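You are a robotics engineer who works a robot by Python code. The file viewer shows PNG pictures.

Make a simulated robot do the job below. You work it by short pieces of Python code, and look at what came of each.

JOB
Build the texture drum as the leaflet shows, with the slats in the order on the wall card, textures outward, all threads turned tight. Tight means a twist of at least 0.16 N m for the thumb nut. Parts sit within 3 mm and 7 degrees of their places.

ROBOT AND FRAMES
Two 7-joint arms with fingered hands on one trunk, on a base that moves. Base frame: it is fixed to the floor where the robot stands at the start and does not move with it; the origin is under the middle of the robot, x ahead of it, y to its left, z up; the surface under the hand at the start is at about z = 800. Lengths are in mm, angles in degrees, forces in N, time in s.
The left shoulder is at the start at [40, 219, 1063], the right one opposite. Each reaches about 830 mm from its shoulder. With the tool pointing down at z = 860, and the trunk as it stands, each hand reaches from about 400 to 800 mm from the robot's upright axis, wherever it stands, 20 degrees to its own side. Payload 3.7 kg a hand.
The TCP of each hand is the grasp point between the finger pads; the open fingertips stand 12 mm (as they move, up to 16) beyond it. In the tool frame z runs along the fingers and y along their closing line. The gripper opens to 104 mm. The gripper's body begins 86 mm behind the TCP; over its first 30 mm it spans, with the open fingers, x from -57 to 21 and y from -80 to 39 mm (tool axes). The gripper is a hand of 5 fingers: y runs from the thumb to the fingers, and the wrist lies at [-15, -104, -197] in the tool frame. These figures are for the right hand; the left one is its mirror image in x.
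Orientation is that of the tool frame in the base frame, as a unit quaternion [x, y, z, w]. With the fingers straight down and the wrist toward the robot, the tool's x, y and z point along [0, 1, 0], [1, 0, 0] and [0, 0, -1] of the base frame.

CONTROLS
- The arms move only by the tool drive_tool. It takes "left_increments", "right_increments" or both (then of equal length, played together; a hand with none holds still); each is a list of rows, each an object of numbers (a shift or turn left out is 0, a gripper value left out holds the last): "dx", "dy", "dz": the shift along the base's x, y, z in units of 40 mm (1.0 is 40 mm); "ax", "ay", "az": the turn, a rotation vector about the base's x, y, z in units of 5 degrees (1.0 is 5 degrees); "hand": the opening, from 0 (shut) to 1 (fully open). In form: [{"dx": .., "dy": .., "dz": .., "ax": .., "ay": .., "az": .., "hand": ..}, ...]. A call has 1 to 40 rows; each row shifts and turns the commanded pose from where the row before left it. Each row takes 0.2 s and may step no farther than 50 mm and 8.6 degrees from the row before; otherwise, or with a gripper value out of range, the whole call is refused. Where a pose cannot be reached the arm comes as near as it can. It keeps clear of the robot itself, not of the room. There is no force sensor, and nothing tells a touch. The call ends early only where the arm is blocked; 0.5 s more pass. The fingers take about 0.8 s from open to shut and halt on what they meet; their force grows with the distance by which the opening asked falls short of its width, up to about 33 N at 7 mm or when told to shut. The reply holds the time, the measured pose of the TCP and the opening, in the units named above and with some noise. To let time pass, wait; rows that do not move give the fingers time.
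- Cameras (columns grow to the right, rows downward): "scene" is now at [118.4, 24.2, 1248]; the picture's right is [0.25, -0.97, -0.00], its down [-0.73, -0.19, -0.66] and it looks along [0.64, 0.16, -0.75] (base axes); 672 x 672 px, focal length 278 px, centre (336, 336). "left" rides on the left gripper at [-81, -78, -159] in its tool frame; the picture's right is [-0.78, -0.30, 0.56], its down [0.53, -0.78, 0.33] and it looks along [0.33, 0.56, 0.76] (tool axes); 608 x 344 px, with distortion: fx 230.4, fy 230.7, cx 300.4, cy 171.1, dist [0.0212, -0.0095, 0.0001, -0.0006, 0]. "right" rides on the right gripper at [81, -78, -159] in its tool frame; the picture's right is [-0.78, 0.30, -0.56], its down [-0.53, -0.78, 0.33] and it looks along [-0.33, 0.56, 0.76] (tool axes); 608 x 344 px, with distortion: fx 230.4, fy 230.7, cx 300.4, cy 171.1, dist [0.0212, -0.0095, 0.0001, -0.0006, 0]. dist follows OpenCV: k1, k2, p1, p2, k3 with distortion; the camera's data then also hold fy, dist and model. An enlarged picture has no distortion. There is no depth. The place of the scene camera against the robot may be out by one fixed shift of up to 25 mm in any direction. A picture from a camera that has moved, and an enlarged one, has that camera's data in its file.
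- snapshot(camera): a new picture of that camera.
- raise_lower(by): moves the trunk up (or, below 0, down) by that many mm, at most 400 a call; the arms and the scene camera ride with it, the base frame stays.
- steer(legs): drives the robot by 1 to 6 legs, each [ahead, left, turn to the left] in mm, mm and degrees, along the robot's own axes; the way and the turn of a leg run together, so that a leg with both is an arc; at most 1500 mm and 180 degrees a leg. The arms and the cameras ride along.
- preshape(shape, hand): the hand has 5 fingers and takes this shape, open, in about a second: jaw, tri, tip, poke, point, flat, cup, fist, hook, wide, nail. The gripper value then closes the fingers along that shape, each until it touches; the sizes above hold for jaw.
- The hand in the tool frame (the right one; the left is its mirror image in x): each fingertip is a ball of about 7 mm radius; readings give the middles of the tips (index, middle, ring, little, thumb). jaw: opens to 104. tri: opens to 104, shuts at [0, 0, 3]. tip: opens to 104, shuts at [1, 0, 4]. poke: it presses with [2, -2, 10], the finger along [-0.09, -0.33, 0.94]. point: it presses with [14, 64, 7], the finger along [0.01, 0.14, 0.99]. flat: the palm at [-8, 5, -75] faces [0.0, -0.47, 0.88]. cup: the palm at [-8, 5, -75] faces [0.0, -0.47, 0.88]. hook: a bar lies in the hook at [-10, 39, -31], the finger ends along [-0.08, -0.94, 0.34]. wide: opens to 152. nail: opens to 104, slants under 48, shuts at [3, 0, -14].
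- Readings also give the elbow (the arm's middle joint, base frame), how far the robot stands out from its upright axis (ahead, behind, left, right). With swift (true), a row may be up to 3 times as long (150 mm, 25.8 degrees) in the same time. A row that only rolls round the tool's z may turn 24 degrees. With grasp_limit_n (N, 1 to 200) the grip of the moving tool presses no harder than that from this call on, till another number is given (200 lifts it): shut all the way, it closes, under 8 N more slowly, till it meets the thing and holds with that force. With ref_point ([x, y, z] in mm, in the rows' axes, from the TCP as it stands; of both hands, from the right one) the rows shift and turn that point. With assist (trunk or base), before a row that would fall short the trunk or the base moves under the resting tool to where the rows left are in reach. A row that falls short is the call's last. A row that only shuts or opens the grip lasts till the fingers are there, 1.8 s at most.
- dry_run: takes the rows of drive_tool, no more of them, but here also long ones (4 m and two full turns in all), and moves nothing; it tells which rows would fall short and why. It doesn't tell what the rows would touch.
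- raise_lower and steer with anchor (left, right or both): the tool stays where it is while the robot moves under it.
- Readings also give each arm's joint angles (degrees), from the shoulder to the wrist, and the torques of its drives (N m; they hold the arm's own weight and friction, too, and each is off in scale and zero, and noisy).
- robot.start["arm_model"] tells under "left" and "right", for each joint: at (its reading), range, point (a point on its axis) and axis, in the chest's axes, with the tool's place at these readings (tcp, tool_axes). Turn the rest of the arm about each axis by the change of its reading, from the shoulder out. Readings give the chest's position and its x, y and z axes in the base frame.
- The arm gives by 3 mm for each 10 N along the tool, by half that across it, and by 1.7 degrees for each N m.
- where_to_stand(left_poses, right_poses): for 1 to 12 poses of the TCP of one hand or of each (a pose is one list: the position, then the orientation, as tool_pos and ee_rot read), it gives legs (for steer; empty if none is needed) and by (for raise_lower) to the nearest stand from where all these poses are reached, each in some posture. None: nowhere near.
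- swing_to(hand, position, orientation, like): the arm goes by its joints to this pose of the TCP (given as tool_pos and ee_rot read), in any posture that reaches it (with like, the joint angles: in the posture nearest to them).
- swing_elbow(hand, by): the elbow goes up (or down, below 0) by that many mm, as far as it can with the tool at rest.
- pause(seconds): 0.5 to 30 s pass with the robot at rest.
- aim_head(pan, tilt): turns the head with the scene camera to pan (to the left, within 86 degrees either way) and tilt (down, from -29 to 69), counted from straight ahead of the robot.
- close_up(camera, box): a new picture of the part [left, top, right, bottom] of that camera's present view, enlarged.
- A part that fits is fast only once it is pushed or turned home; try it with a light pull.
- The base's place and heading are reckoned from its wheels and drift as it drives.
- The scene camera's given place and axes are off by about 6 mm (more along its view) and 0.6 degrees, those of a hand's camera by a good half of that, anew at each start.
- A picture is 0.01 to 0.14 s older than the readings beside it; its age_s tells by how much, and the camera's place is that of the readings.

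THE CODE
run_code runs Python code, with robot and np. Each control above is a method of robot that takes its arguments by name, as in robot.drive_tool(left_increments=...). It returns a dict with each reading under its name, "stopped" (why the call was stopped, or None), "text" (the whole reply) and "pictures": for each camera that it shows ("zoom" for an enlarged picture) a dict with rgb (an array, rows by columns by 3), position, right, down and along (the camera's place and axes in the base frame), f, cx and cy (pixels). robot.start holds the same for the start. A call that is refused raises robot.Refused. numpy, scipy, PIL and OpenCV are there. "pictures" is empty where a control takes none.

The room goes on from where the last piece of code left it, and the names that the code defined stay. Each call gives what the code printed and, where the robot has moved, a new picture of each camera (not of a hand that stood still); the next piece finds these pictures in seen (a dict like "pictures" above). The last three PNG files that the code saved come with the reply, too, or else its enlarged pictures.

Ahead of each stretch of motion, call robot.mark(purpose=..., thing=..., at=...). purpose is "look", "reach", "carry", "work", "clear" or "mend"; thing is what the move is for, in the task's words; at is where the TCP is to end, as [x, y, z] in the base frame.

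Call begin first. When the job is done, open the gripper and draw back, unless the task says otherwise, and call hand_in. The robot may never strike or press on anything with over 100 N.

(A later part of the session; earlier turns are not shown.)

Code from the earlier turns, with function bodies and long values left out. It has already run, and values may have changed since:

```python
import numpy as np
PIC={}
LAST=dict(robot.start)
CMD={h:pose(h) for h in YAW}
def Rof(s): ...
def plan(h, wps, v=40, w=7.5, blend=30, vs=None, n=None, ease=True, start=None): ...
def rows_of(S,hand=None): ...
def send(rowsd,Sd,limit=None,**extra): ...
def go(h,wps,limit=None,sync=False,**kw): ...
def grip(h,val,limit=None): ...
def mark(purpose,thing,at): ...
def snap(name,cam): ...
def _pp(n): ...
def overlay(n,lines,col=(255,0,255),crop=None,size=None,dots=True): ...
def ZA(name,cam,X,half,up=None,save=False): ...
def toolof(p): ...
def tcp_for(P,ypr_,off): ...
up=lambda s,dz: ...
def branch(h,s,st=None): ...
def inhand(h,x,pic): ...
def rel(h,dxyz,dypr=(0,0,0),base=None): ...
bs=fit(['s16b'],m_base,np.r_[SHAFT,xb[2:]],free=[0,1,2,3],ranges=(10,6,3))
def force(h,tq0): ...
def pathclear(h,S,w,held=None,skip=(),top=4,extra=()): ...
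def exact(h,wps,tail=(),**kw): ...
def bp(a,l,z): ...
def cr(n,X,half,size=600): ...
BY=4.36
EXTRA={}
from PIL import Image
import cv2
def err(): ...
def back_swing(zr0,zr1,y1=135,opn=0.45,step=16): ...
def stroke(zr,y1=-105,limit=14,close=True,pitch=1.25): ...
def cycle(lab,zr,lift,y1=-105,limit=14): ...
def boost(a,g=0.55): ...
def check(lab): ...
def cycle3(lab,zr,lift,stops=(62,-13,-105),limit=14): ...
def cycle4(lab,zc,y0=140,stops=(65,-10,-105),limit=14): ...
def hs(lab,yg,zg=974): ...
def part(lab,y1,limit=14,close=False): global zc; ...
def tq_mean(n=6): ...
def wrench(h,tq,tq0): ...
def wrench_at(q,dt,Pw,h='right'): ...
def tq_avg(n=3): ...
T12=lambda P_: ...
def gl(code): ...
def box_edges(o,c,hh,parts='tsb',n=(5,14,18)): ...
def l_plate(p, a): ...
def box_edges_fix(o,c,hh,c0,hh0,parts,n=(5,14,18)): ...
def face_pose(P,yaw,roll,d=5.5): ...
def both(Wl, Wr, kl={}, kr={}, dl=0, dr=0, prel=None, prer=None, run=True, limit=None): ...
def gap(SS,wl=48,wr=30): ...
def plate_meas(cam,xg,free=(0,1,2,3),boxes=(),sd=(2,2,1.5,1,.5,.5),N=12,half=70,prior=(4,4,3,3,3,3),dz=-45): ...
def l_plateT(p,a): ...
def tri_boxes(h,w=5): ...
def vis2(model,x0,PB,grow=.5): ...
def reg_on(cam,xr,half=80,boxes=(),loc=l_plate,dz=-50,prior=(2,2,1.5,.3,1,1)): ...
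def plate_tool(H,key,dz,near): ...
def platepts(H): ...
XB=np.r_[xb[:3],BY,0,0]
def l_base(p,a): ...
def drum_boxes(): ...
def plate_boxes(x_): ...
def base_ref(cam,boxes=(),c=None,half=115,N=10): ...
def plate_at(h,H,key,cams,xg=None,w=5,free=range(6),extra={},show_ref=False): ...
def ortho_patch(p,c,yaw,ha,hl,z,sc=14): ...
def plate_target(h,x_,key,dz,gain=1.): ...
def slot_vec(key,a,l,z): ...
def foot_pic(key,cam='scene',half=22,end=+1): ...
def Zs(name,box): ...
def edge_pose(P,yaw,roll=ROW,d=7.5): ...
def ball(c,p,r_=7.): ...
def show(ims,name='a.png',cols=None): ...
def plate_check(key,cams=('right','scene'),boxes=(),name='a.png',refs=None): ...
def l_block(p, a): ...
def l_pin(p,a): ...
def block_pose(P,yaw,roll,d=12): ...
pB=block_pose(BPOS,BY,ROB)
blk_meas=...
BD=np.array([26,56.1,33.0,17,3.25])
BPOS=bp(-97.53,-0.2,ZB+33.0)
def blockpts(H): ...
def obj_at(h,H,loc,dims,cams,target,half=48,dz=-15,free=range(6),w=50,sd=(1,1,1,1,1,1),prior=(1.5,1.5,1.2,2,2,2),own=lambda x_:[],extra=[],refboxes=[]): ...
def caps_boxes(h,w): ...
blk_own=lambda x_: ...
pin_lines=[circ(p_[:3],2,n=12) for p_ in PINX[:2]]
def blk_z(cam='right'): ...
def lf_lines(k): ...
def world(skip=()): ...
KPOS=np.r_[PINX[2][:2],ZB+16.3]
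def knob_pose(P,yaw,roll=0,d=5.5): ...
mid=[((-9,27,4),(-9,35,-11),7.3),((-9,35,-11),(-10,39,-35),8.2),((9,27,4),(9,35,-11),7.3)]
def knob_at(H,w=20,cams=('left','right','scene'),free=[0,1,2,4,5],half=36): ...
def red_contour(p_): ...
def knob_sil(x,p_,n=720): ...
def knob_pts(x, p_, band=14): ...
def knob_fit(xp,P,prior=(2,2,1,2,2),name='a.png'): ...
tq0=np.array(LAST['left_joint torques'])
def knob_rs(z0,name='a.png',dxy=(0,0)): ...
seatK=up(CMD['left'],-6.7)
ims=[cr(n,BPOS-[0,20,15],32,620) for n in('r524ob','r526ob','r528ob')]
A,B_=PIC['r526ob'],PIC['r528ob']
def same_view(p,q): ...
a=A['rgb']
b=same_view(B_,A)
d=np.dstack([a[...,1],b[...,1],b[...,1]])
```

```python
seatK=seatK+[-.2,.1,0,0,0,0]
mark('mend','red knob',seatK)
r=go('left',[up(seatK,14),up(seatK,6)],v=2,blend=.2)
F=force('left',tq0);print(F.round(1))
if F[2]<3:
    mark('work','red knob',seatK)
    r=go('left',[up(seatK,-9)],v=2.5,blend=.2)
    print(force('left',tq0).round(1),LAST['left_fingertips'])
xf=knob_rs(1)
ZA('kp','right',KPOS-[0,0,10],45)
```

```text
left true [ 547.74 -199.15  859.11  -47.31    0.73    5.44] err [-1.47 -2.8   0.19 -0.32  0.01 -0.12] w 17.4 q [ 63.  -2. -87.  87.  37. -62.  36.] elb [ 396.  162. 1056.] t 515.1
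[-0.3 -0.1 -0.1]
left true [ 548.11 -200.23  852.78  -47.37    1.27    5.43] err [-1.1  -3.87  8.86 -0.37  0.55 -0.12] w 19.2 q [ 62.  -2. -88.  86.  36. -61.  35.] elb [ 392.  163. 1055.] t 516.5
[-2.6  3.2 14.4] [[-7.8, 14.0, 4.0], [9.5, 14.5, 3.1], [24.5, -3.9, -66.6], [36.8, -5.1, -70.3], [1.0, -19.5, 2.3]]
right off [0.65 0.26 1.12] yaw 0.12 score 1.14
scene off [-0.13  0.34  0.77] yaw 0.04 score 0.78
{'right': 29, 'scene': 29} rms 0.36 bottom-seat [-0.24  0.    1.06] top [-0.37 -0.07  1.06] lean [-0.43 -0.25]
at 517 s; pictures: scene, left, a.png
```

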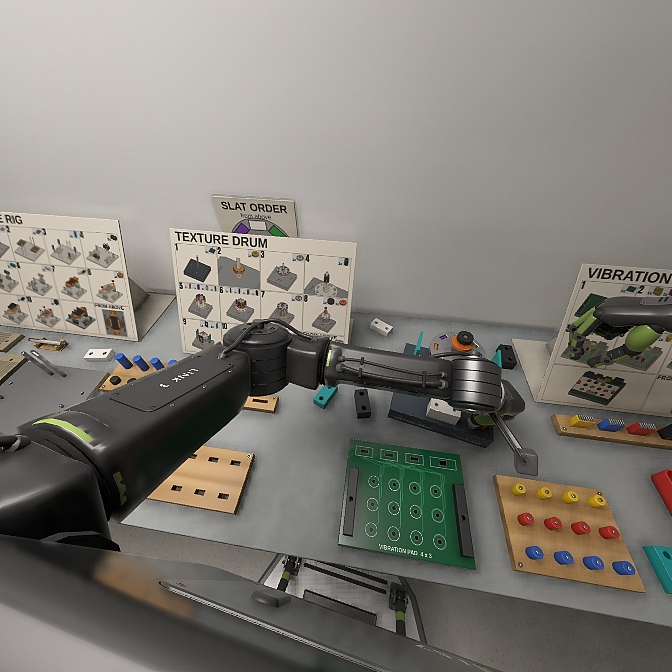

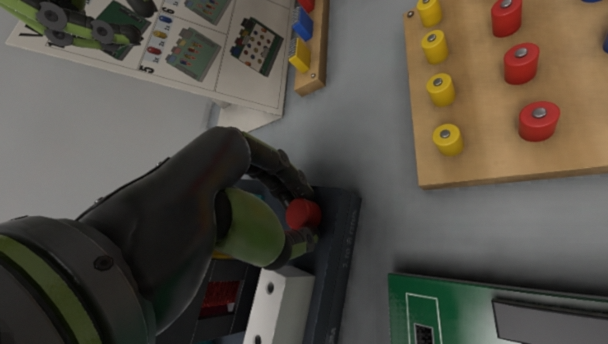

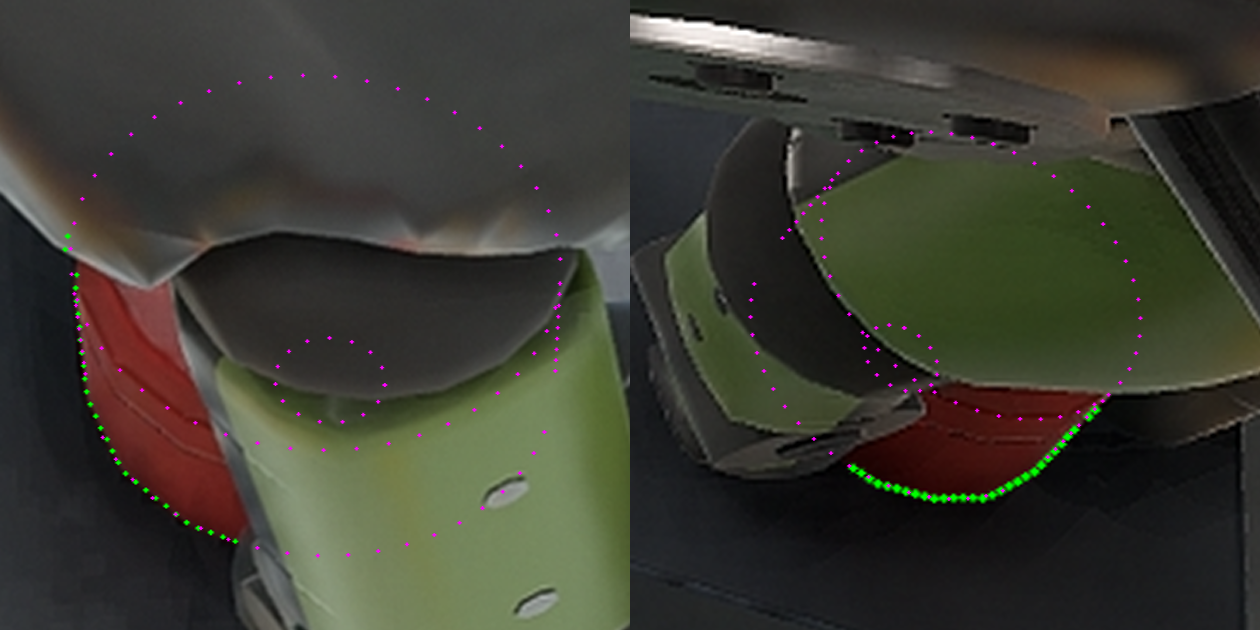

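```python
mark('work','red knob',up(seatK,2.4))
r=go('left',[up(seatK,0),up(seatK,2.4)],v=3,vs=[3,1.2],blend=.2)
print(force('left',tq0).round(1),LAST['left_fingertips'])
xf=knob_rs(1.5)
ZA('kq','right',KPOS-[0,0,10],45)
def regdiff(n1,n2,mask_box):
    A,B_=PIC[n1],PIC[n2];a=A['rgb'];b=same_view(B_,A)
    ga=cv2.cvtColor(a,cv2.COLOR_RGB2GRAY).astype(np.float32);gb=cv2.cvtColor(b,cv2.COLOR_RGB2GRAY).astype(np.float32)
    M=np.eye(2,3,dtype=np.float32);mk=np.zeros(ga.shape,np.uint8)
    for x0,y0,x1_,y1 in mask_box:mk[y0:y1,x0:x1_]=255
    _,M=cv2.findTransformECC(ga,gb,M,cv2.MOTION_TRANSLATION,(3,100,1e-5),mk,5);print('static shift',M[:,2])
    b=cv2.warpAffine(b,M,a.shape[1::-1],flags=cv2.INTER_CUBIC|cv2.WARP_INVERSE_MAP);return a,b
a,b=regdiff('kp','kq',[(300,700,1400,820),(20,20,400,800)])
Image.fromarray(boost(np.dstack([a[...,0],b[...,0],b[...,0]]),.7)).save('b.png')
```

```text
left true [ 546.79 -199.74  854.03  -47.4     0.87    5.27] err [-2.42 -3.38 -1.29 -0.41  0.15 -0.29] w 18.1 q [ 62.  -2. -88.  87.  36. -62.  35.] elb [ 392.  163. 1056.] t 517.8
[-0.1 -4.  -2.9] [[-8.9, 14.8, 3.9], [8.7, 15.0, 3.9], [24.5, -3.9, -66.6], [36.8, -5.1, -70.3], [-0.1, -18.3, 2.9]]
right off [ 2.35 -0.67  0.47] yaw 0.24 score 1.15
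scene off [-0.13  0.16  0.66] yaw 0.01 score 0.75
{'right': 30, 'scene': 33} rms 0.33 bottom-seat [-0.   -0.03  0.63] top [ 0.04 -0.18  0.63] lean [ 0.15 -0.53]
static shift [ -7.46 -13.92]
at 518 s; pictures: scene, a.png, b.png
```

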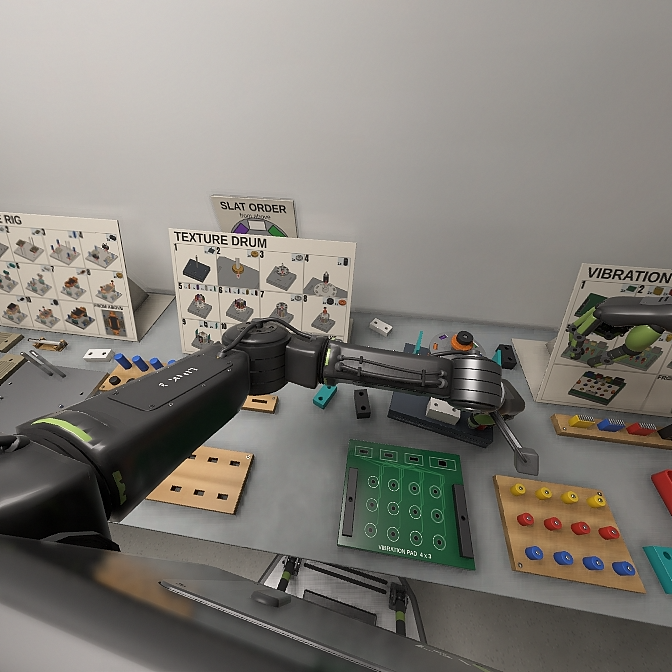

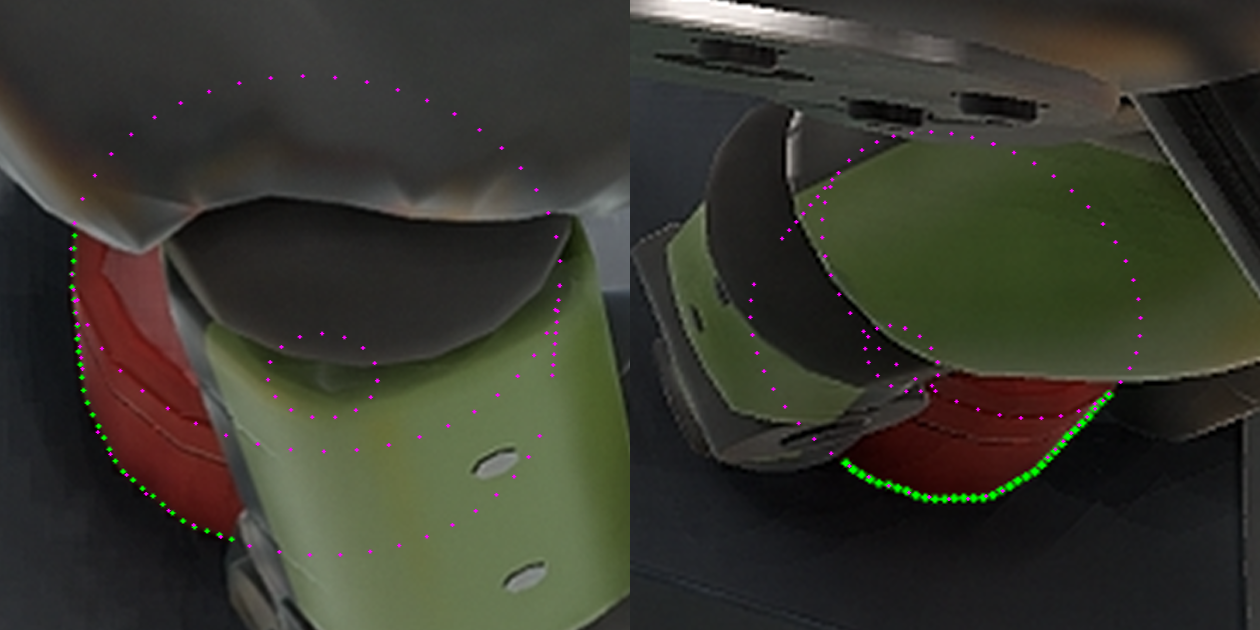

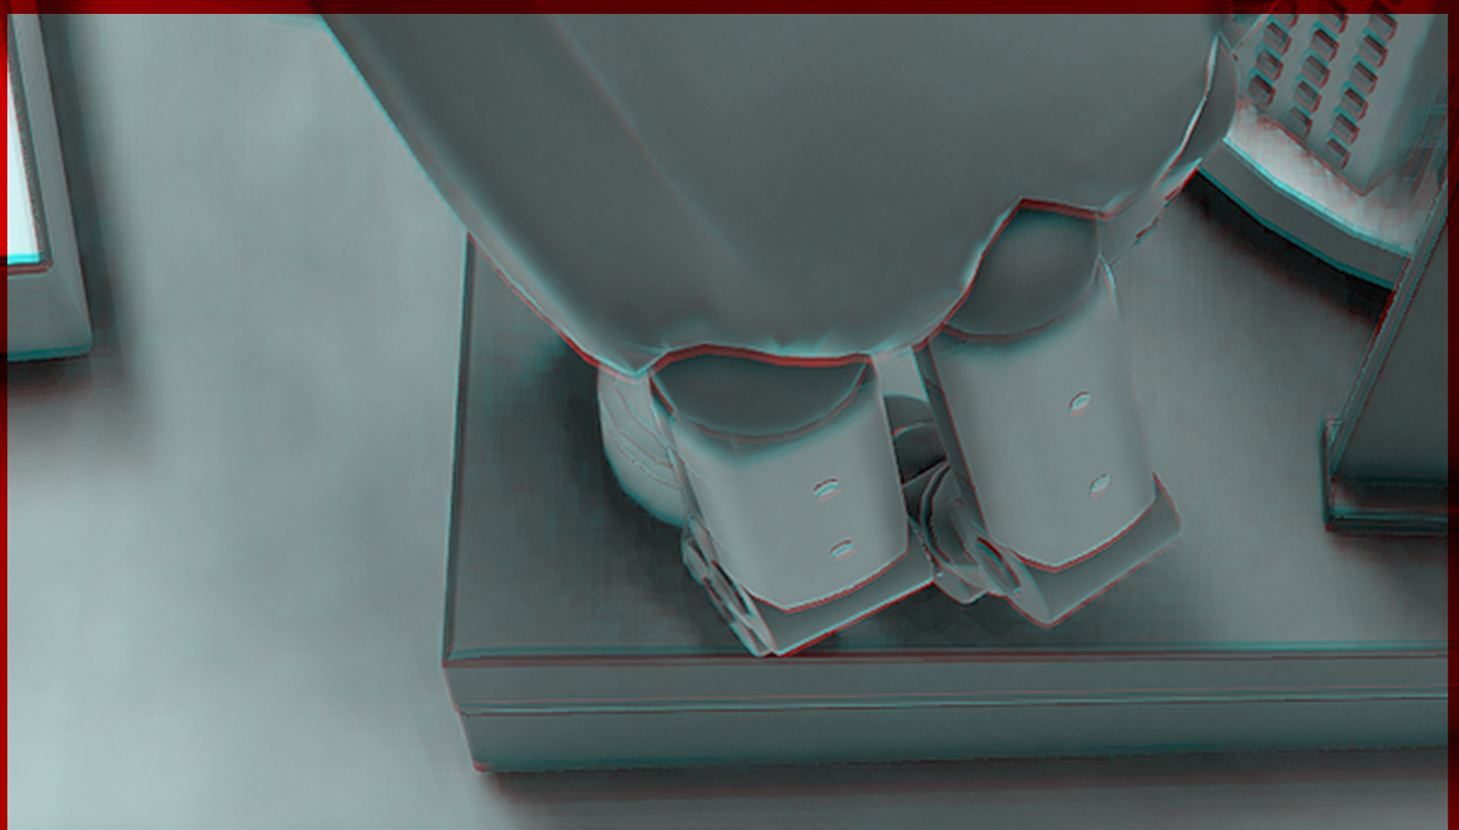

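```python
print(mid); print(BPOS,BD,pB)
EXTRA['knob']=(KPOS-[0,0,8],[25.5,25.5,16.3],BY)
for ro in(30,37,44):
    g=block_pose(BPOS,BY,ro)
    for ex,lab in(((),'tip'),(mid,'tri')):
        print(ro,lab,g.round(1),pathclear('left',np.array([up(g,30),g]),68,top=5,extra=ex,skip=('table',)))
    print(branch('left',g))
```

```text
[((-9, 27, 4), (-9, 35, -11), 7.3), ((-9, 35, -11), (-10, 39, -35), 8.2), ((9, 27, 4), (9, 35, -11), 7.3)]
[ 537.37 -127.21  871.6 ] [26.   56.1  33.   17.    3.25] [ 535.7  -127.84  863.1   -85.64    0.     37.  ]
30 tip [ 536.1 -127.8  862.9  -85.6    0.    30. ] [(3.5, 'gW', 13, 0.8), (5.1, 'block', 3, 0.8), (9.9, 'knob', 0, 1.0), (12.9, 'base', 6, 1.0), (18.4, 'top0', 13, 1.0)]
30 tri [ 536.1 -127.8  862.9  -85.6    0.    30. ] [(-7.8, 'block', 19, 0.8), (3.5, 'gW', 13, 0.8), (9.1, 'base', 21, 1.0), (9.9, 'knob', 0, 1.0), (16.6, 'green', 21, 1.0)]
d 406 m 17 [  44   13  -71  104 -147   60  155] | m 39 [ 59  16 -88 104  35 -51  -8]
37 tip [ 535.7 -127.8  862.7  -85.6    0.    37. ] [(5.1, 'block', 3, 0.8), (9.6, 'knob', 0, 1.0), (11.6, 'gW', 13, 0.8), (13.0, 'base', 3, 1.0), (20.5, 'green', 3, 1.0)]
37 tri [ 535.7 -127.8  862.7  -85.6    0.    37. ] [(-7.8, 'block', 21, 0.6), (8.3, 'base', 21, 1.0), (9.6, 'knob', 0, 1.0), (11.6, 'gW', 13, 0.8), (15.8, 'green', 21, 1.0)]
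d 395 m  8 [  46   15  -78  107 -156   56  162] | m 37 [ 46  15 -78 107  24 -56 -18]
44 tip [ 535.3 -127.9  862.5  -85.6    0.    44. ] [(5.1, 'block', 3, 0.8), (9.3, 'knob', 0, 1.0), (13.0, 'base', 3, 1.0), (19.8, 'gW', 13, 0.8), (20.5, 'green', 3, 1.0)]
44 tri [ 535.3 -127.9  862.5  -85.6    0.    44. ] [(-7.8, 'block', 21, 0.6), (7.5, 'base', 21, 1.0), (9.3, 'knob', 0, 1.0), (14.1, 'gW', 19, 0.0), (15.0, 'green', 21, 1.0)]
d 387 none | m 35 [ 44  16 -80 109  13 -54 -16]
at 518 s; pictures: none, as the robot has not moved
```

```python
def midw(w):
    a=w/2+7;return [((s*9,a,4),(s*9,a+8.5,-11),7.3) for s in(-1,1)]+[((s*9,a+8.5,-11),(s*9.5,a*.62+22.5,-35),8.2) for s in(-1,1)]
TOFF=np.array([0,-0.8,3.5])
gB=tcp_for(BPOS-[0,0,12],(BY-90,0,38),TOFF);print(gB.round(1),pathclear('left',np.array([up(gB,36),gB]),68,top=5,extra=midw(68),skip=('table',)))
s0=up(seatK,0.3);ecB=np.r_[-2.0,-2.8,0.8,0,0,0]
for W in ([up(s0,20),np.r_[535,-185,905,-56,0,18],up(gB,40)-ecB+[-6,0,0,0,0,0],up(gB,24)-ecB],
          [up(s0,20),np.r_[528,-185,905,-58,0,20],up(gB,42)-ecB+[-8,0,0,0,0,0],up(gB,24)-ecB]):
    S,seg=plan('left',W,start=s0,vs=[8,22,25,12],blend=[8,20,14],w=7)
    S_=S+ecB
    print(len(S),pathclear('left',S_[seg<=1.2],34,top=3,extra=midw(34),skip=('table','base','knob','green')),pathclear('left',S_[seg>=1.0],68,top=4,extra=midw(68),skip=('table',)))
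print(LAST['left_width'])
```

```text
[ 535.3 -128.2  862.4  -85.6    0.    38. ] [(4.8, 'block', 3, 0.8), (7.2, 'knob', 20, 1.0), (7.9, 'base', 20, 1.0), (13.1, 'gW', 13, 1.0), (15.4, 'green', 20, 1.0)]
18 [(9.0, 'block', 4, 0.0), (9.7, 'gW', 12, 3.0), (14.3, 'top2', 13, 1.9)] [(4.9, 'block', 3, 0.3), (9.6, 'gW', 12, 0.3), (15.3, 'top2', 13, 0.0), (16.3, 'top3', 13, 0.0)]
18 [(9.0, 'block', 4, 0.0), (9.8, 'gW', 12, 0.0), (14.3, 'top2', 13, 1.9)] [(5.2, 'block', 3, 0.0), (9.8, 'gW', 12, 0.0), (15.7, 'top2', 13, 0.0), (16.7, 'top3', 13, 0.0)]
18.1
at 518 s; pictures: none, as the robot has not moved
```

```python
W=[up(s0,20),np.r_[530,-185,905,-58,0,20],up(gB,42)-ecB+[-8,0,0,0,0,0],up(gB,24)-ecB]
kl=dict(vs=[8,22,25,12],blend=[8,20,14],w=7,hand=0.66,hand_at=1.6)
c_=CMD['left'].copy();CMD['left']=s0.copy();ok,t,S=exact('left',W,[{'dz':-.25}]*2,**kl);CMD['left']=c_;print(ok,t)
if ok:
    mark('clear','red knob',up(s0,20))
    S=np.array([CMD['left'],s0,s0,s0]);rows=rows_of(S);rows[1]['hand']=0.33
    r=send({'left':rows},{'left':S});print(LAST['left_fingertips'])
    mark('mend','white block',gB)
    r=go('left',W,**kl);print(LAST['left_fingertips'])
    t,R=toolof(snap('tmp','left'))
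    xg=np.r_[BPOS,BY,0,0,BD]
    xb,n,m=blk_meas('left',xg,boxes=tri_boxes('left',68),free=(0,1,2,3),prior=(3,3,1.5,1,3,3))
    print('in hand',inhand('left',xb,n)[0].round(2),'want',(Rof(gB).T@(BPOS-up(gB,24)[:3])).round(2))
    ZA('Sq','scene',bp(-60,-30,860),80);ZA('Rq','right',bp(-80,-40,860),80)
    show([overlay(n,m(xb,_pp(n)),crop=100,size=630),cr('Sq',bp(-60,-30,860),80,630),cr('Rq',bp(-80,-40,860),80,630)],'a.png')
```

```text
True every row is in reach
left true [ 547.55 -197.9   853.51  -47.29    0.78    5.39] err [-1.66 -1.54  0.29 -0.3   0.06 -0.16] w 35.1 q [ 62.  -2. -88.  87.  36. -62.  36.] elb [ 391.  164. 1052.] t 519.5
[[-8.9, 25.2, 3.4], [7.6, 24.7, 3.8], [25.6, -6.4, -56.7], [36.0, -7.7, -64.1], [-0.1, -24.8, 3.1]]
left true [ 534.85 -129.02  886.17  -85.79   -0.16   37.67] err [-2.43 -3.65  0.61 -0.15 -0.16 -0.33] w 67.4 q [  73.   15. -102.  110.   24.  -49.   11.] elb [ 395.  259. 1104.] t 523.4
[[-9.3, 41.1, 4.6], [7.2, 42.1, 4.0], [24.9, -7.3, -54.8], [37.3, -8.9, -62.6], [0.4, -41.5, 3.1]]
left block [ 536.55 -127.77  874.      4.45    0.      0.  ] d [-0.82 -0.56  2.4   0.09] score 1.17
in hand [-6.03 -1.09 10.73] want [-7.39 -0.8  12.96]
at 523 s; pictures: scene, left, a.png
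```

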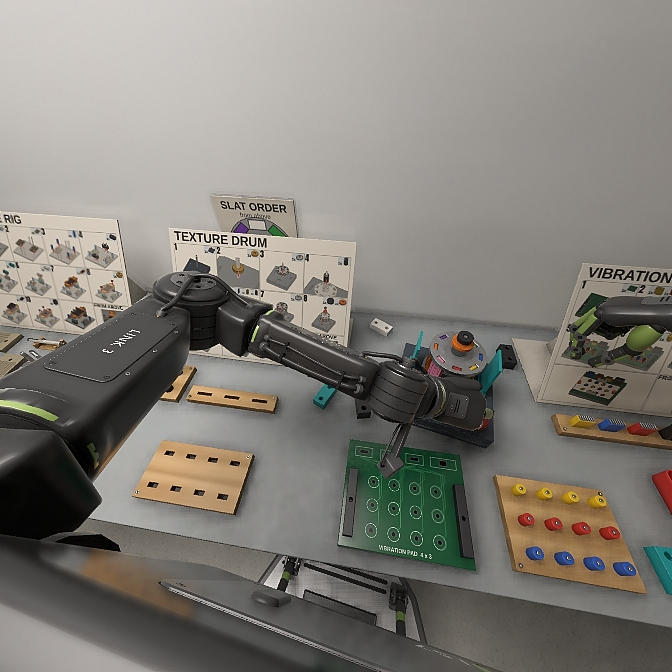

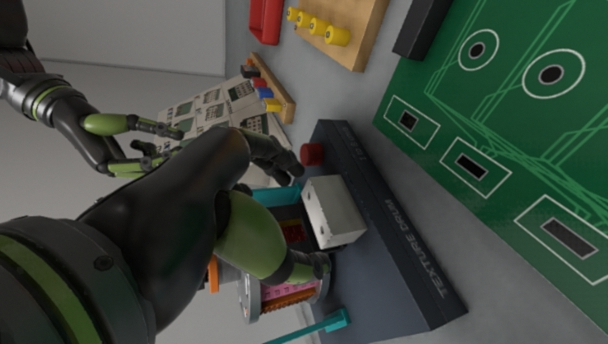

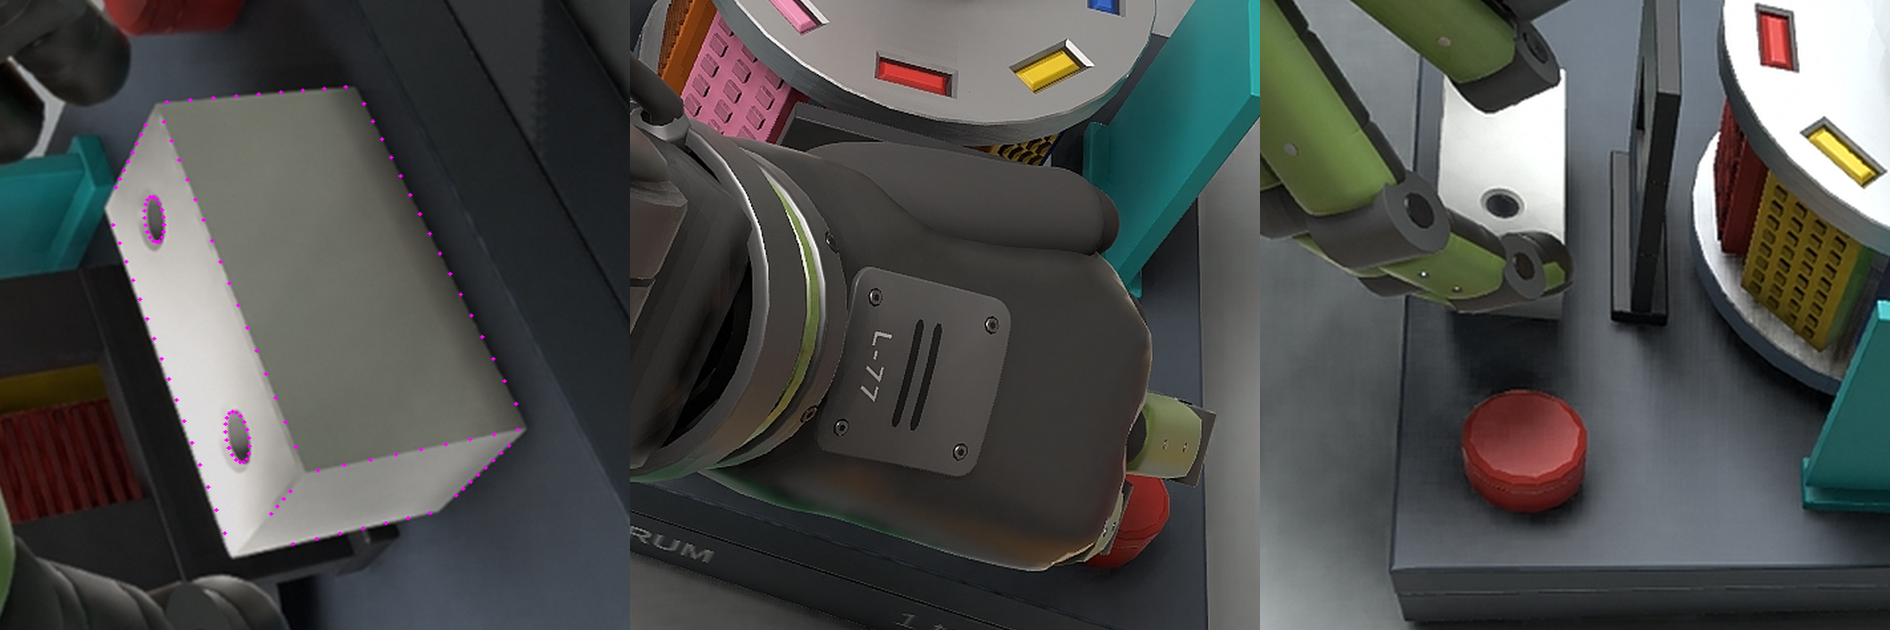

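```python
gBc=rel('left',[-.5,-0.3,-22.0])
mark('mend','white block',gB)
r=go('left',[gBc],v=8)
TQ0=np.array(LAST['left_joint torques'])
r=grip('left',0,12);print('F',force('left',TQ0).round(1))
xb0,n,m=blk_meas('left',xg,boxes=tri_boxes('left',52),free=(0,1,2,3,4,5),prior=(3,3,1.5,1,1,1));HB0=inhand('left',xb0,n);print(HB0[0].round(2))
ZA('b0','right',BPOS-[0,0,15],45)
show([overlay(n,m(xb0,_pp(n)),crop=100,size=700),cr('b0',BPOS-[0,0,15],45,700)],'a.png')
```

```text
left true [ 535.41 -128.26  864.43  -85.74   -0.02   37.65] err [-1.37 -2.59  0.87 -0.1  -0.02 -0.35] w 67.4 q [  70.   14. -102.  108.   21.  -47.   11.] elb [ 390.  257. 1092.] t 524.3
left true [ 535.65 -128.38  864.64  -85.74   -0.01   37.69] err [-1.13 -2.71  1.08 -0.1  -0.01 -0.31] w 51.3 q [  70.   14. -102.  108.   21.  -47.   11.] elb [ 390.  257. 1092.] t 525.6
[[-8.9, 31.5, 4.3], [9.4, 32.0, 3.6], [23.9, -6.9, -56.5], [36.5, -8.3, -63.7], [0.1, -35.1, 2.4]]
F [ 1.  -1.4 -1. ]
left block [ 536.15 -125.76  875.94    4.6    -0.16   -1.3 ] d [-1.22  1.45  4.34  0.24] score 1.03
[ 7.46 -2.58 -8.52]
at 526 s; pictures: scene, left, a.png
```

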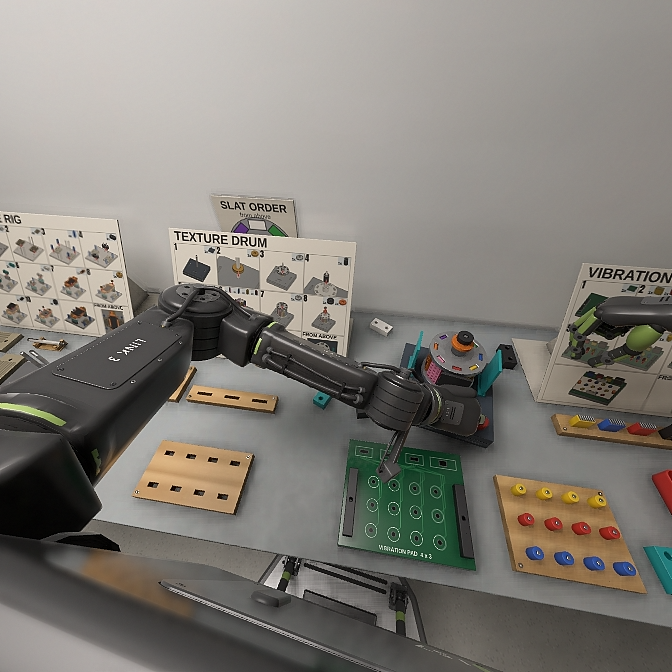

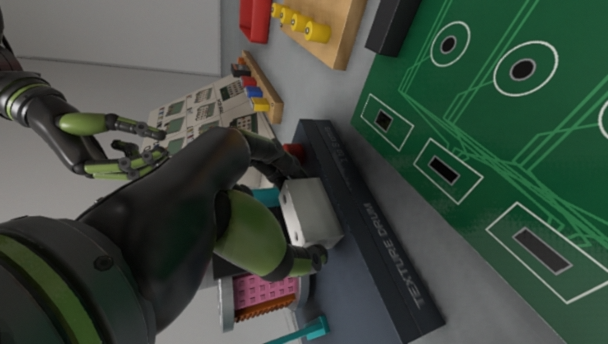

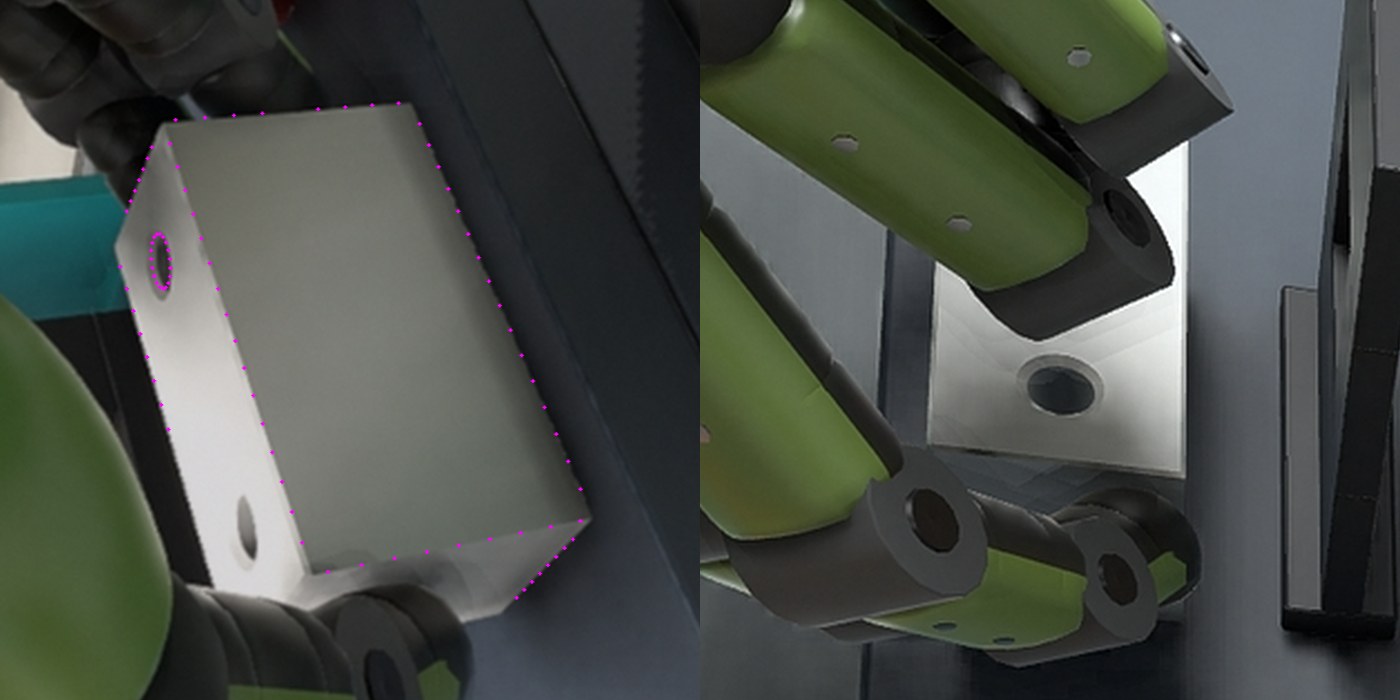

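```python
mark('mend','white block',up(gB,15))
r=go('left',[up(gBc,15)],v=3.5)
print('F',force('left',TQ0).round(1),LAST['left_fingertips'])
TQ1=np.array(LAST['left_joint torques'])
xf,HB1,P3=obj_at('left',HB0,l_block,BD,('left','right'),BPOS,own=blk_own,extra=pin_lines,w=52);print(HB1[0].round(2))
xb1,n,m=blk_meas('left',xg+np.r_[xb0[:3]-xg[:3]+[0,0,15],np.zeros(len(xg)-3)],boxes=tri_boxes('left',52),free=(0,1,2,3,4,5),prior=(3,3,1.5,1,1,1));print(inhand('left',xb1,n)[0].round(2))
```

```text
left true [ 535.75 -128.66  878.76  -85.8    -0.1    37.6 ] err [-1.03 -2.98  0.2  -0.16 -0.1  -0.4 ] w 49.1 q [  72.   15. -102.  109.   23.  -48.   10.] elb [ 392.  257. 1098.] t 526.9
F [ 0.  -1.2 -1. ] [[-8.4, 31.3, 4.5], [9.0, 31.3, 3.8], [25.3, -4.7, -65.4], [37.9, -5.0, -71.2], [0.1, -35.1, 2.4]]
Traceback (most recent call last):
  File "code237", line 21, in base_ref
    m=vismodel(posedfix(l_base,XB,[n]),XB,[n],drum_boxes()+list(boxes),.2)
  File "code132", line 13, in vismodel
    for i,L in enumerate(model(np.array(x0,float),p)):
                         ~~~~~^^^^^^^^^^^^^^^^^^^^^^
  File "code63", line 23, in m
    return [L@R.T+c for L in local({'position':o},x[6:])]
                             ~~~~~^^^^^^^^^^^^^^^^^^^^^^
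  File "code237", line 6, in l_base
    L+=rect([-xb[11],0,0],xb[10],xb[9],0,n=9)
              ~~^^^^
IndexError: index 11 is out of bounds for axis 0 with size 11
at 527 s; pictures: scene, left, 2939_zoom.png
```

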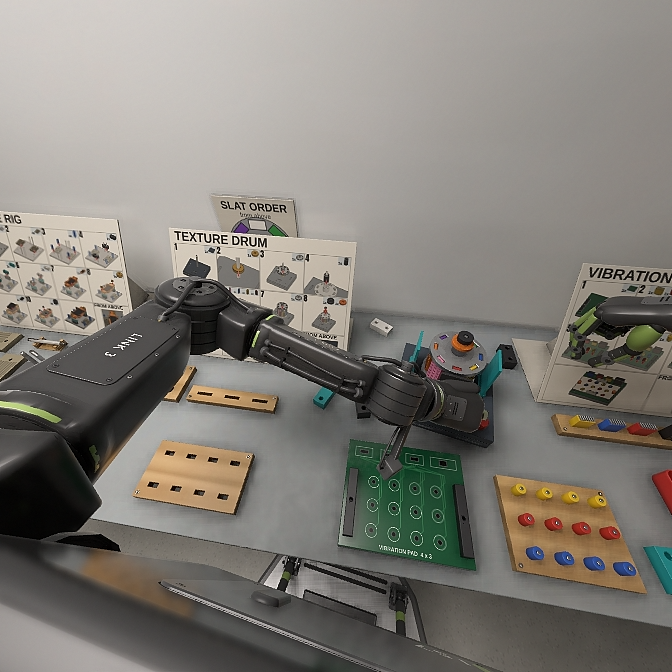

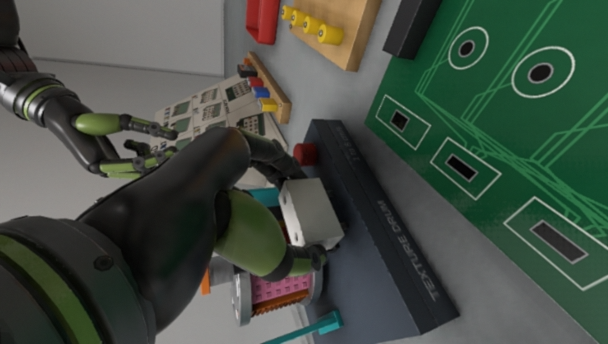

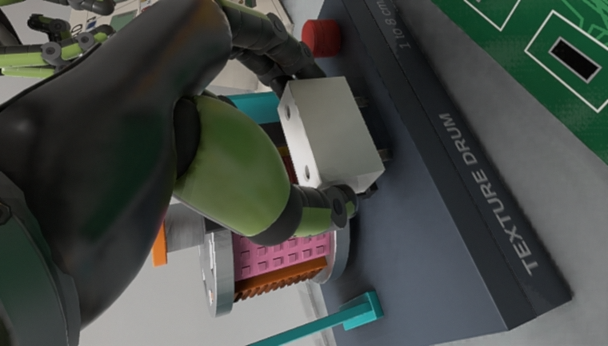

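```python
xb=np.r_[XB[:4],bs[4:]];print(xb.round(2))
xf,HB1,P3=obj_at('left',HB0,l_block,BD,('left','right'),BPOS,own=blk_own,extra=pin_lines,w=52);print(HB1[0].round(2))
xb1,n,m=blk_meas('left',xg+np.r_[xb0[:3]-xg[:3]+[0,0,15],np.zeros(len(xg)-3)],boxes=tri_boxes('left',52),free=(0,1,2,3,4,5),prior=(3,3,1.5,1,1,1));print(inhand('left',xb1,n)[0].round(2))
```

```text
[ 634.6  -119.6   838.43    4.36  119.54   70.05   99.89   75.91   -0.5    32.78    5.88   67.49    4.9   118.  ]
left off [ 0.91 -0.56  2.22] yaw 0.02 score 0.59
right off [ 2.64 -0.23 -0.02] yaw -0.01 score 1.16
pred bottom-seat (a,l,up) [-1.18  1.77 16.25] top [-1.87  1.87 16.24] yaw 0.17 lean [-1.2   0.17]
fit  bottom-seat (a,l,up) [-0.42  1.72 15.74] top [-0.83  1.62 15.74] yaw -0.01 lean [-0.71 -0.17]
score 0.98
[ 7.98 -2.34 -7.48]
left block [ 536.5  -125.76  890.04    4.59   -0.27   -1.14] d [ 0.35  0.   -0.9   0.23] score 1.07
[ 7.64 -2.85 -8.34]
at 527 s; pictures: a.png
```

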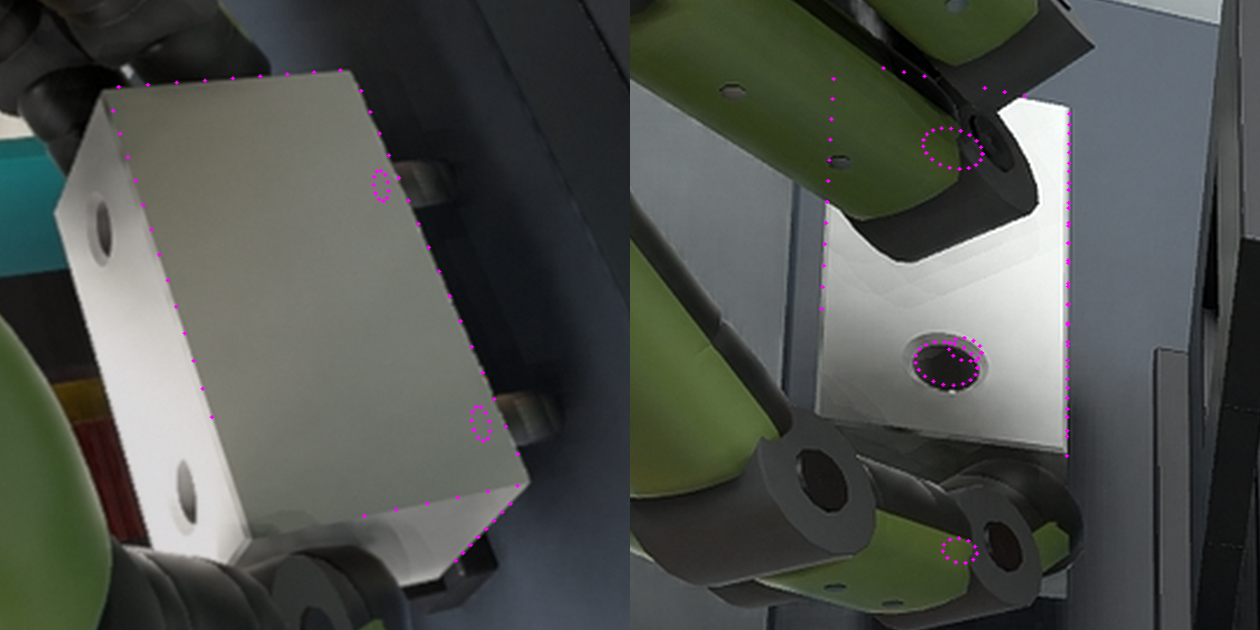

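```python
mark('mend','white block',gB)
r=go('left',[up(gBc,4)],v=2.5)
F=force('left',TQ1);print('F',F.round(1))
xb2,n,m=blk_meas('left',xg+np.r_[xb0[:3]-xg[:3]+[0,0,4],np.zeros(len(xg)-3)],boxes=tri_boxes('left',52),free=(0,1,2,3,4,5),prior=(3,3,1.5,1,1,1));print(inhand('left',xb2,n)[0].round(2))
if F[2]<3:
    mark('work','white block',gB)
    r=go('left',[up(gBc,-3)],v=2.5)
    print('F',force('left',TQ1).round(1))
    r=go('left',[up(gBc,-17)],v=3,limit=24,hand=0.)
    print('F',force('left',TQ1).round(1),LAST['left_fingertips'])
ZA('b1','right',BPOS-[0,0,15],45)
i1=blk_z();show([i1,cr('b0',BPOS-[0,0,15],45,600),cr('b1',BPOS-[0,0,15],45,600)],'a.png')
```

```text
left true [ 535.15 -129.15  867.94  -85.84   -0.12   37.63] err [-1.63 -3.47  0.38 -0.2  -0.12 -0.37] w 49.6 q [  70.   15. -102.  108.   22.  -48.   11.] elb [ 392.  258. 1092.] t 528.2
F [ 1.7 -0.9 -0. ]
left block [ 536.03 -126.47  879.52    4.22    0.24   -1.83] d [-0.12 -0.71 -0.42 -0.14] score 1.06
[ 7.91 -2.63 -8.51]
left true [ 535.29 -128.92  863.32  -85.72    0.12   37.62] err [-1.49 -3.24  2.76 -0.08  0.12 -0.38] w 49.6 q [  69.   15. -102.  108.   21.  -47.   11.] elb [ 388.  254. 1083.] t 529.1
F [ 3.  -2.7  1.6]
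left true [ 534.55 -130.14  859.85  -85.53    0.64   38.37] err [-2.23 -4.46 13.3   0.11  0.64  0.37] w 46.1 q [  68.   14. -102.  107.   19.  -47.   11.] elb [ 385.  254. 1081.] t 530.4
F [-2.8  4.1 24.7] [[-7.9, 28.7, 3.7], [9.7, 29.7, 3.0], [24.3, -4.8, -65.9], [37.9, -5.0, -71.2], [4.8, -35.5, 2.5]]
right off [ 2.   -0.29 -0.09] yaw 0.0 score 1.17
block a,z [-0.83  0.    0.16]
at 530 s; pictures: scene, left, a.png
```

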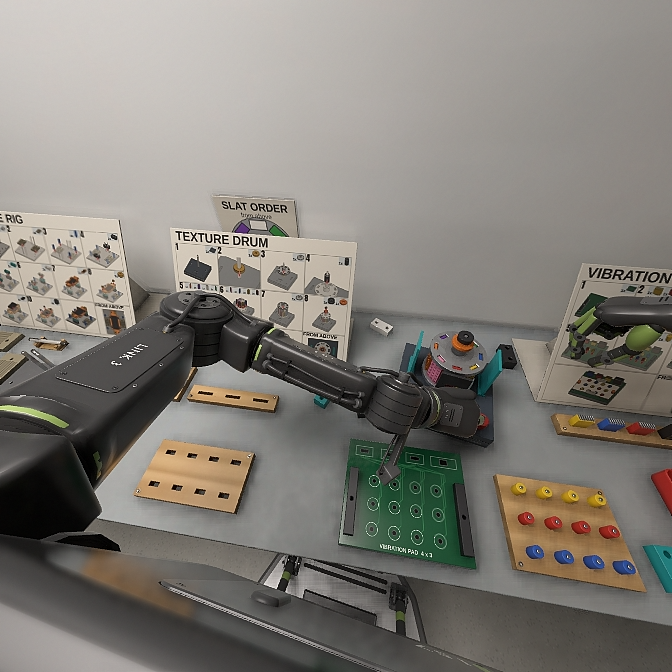

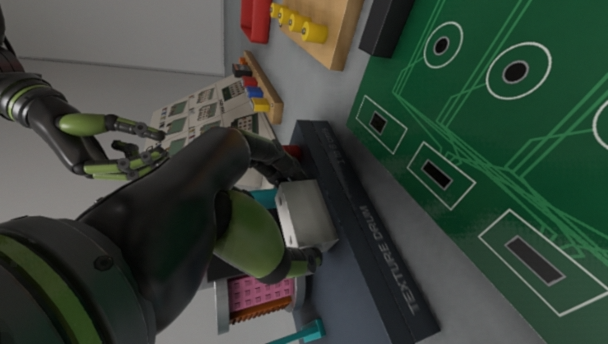

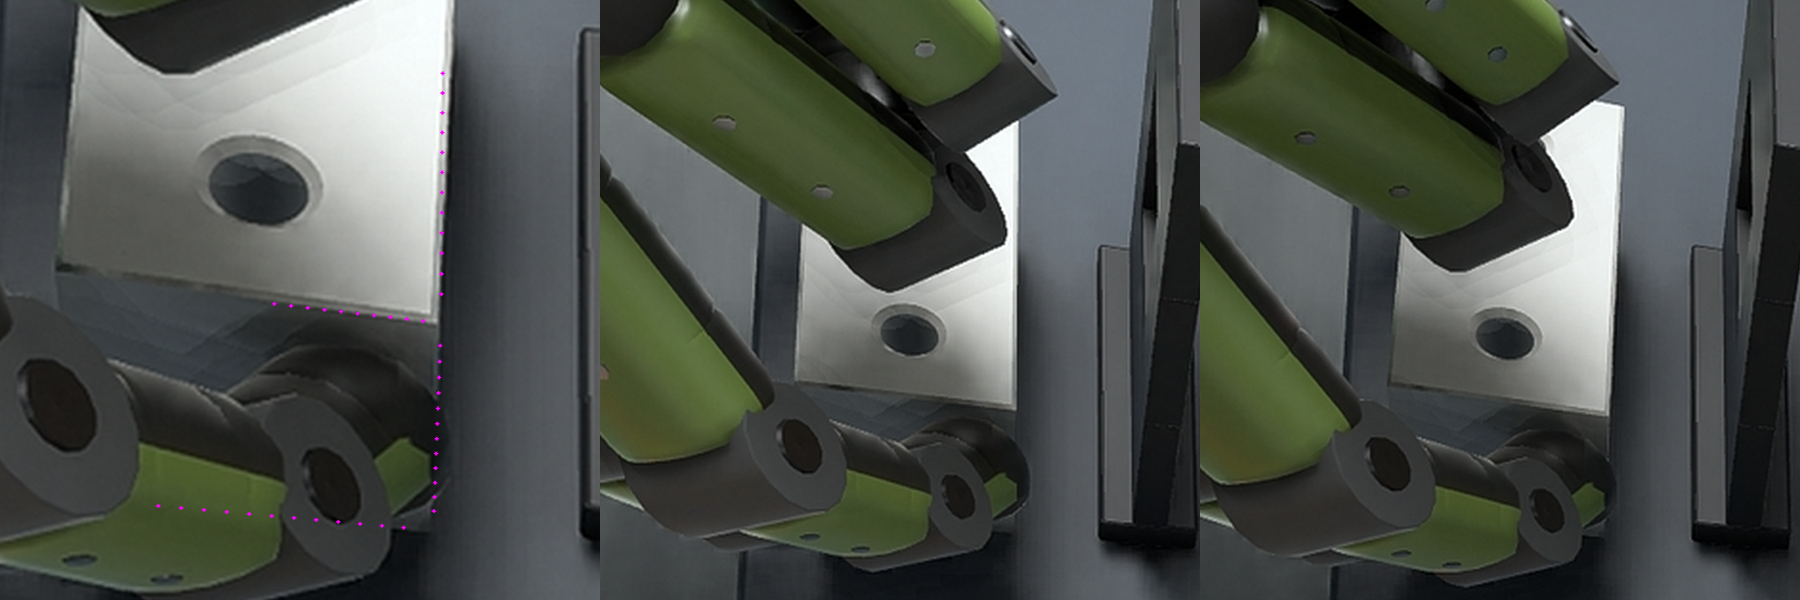

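```python
mark('work','white block',gB)
r=go('left',[up(gBc,-22)],v=2.5)
print('F',force('left',TQ1).round(1),LAST['left_fingertips'])
ZA('b2','right',BPOS-[0,0,15],45)
r=go('left',[up(gBc,-2.5)],v=4,limit=12,hand=0.,hand_at=0.55) if False else go('left',[up(gBc,-2.5)],v=4)
print('F',force('left',TQ1).round(1),LAST['left_fingertips'])
ZA('b3','right',BPOS-[0,0,15],45)
show([cr(n_,BPOS-[0,0,15],45,620) for n_ in('b0','b2','b3')],'a.png')
```

```text
left true [ 535.55 -130.14  855.82  -85.57    0.63   38.57] err [-1.23 -4.46 14.26  0.07  0.63  0.57] w 46.1 q [  67.   14. -102.  106.   18.  -46.   11.] elb [ 388.  253. 1078.] t 531.1
F [-2.8  3.3 25.7] [[-7.9, 28.7, 3.7], [9.7, 29.7, 3.0], [24.3, -4.8, -65.9], [37.9, -5.0, -71.2], [5.9, -34.7, 1.9]]
left true [ 534.87 -128.57  862.24  -85.76   -0.08   37.58] err [-1.91 -2.9   1.18 -0.12 -0.08 -0.42] w 45.3 q [  70.   14. -103.  108.   21.  -47.   11.] elb [ 390.  256. 1090.] t 532.5
F [ 2.2 -4.2 -2.8] [[-8.9, 29.9, 4.4], [7.9, 30.6, 4.6], [24.3, -4.8, -65.9], [37.9, -5.0, -71.2], [2.9, -34.9, 3.6]]
at 533 s; pictures: scene, a.png
```

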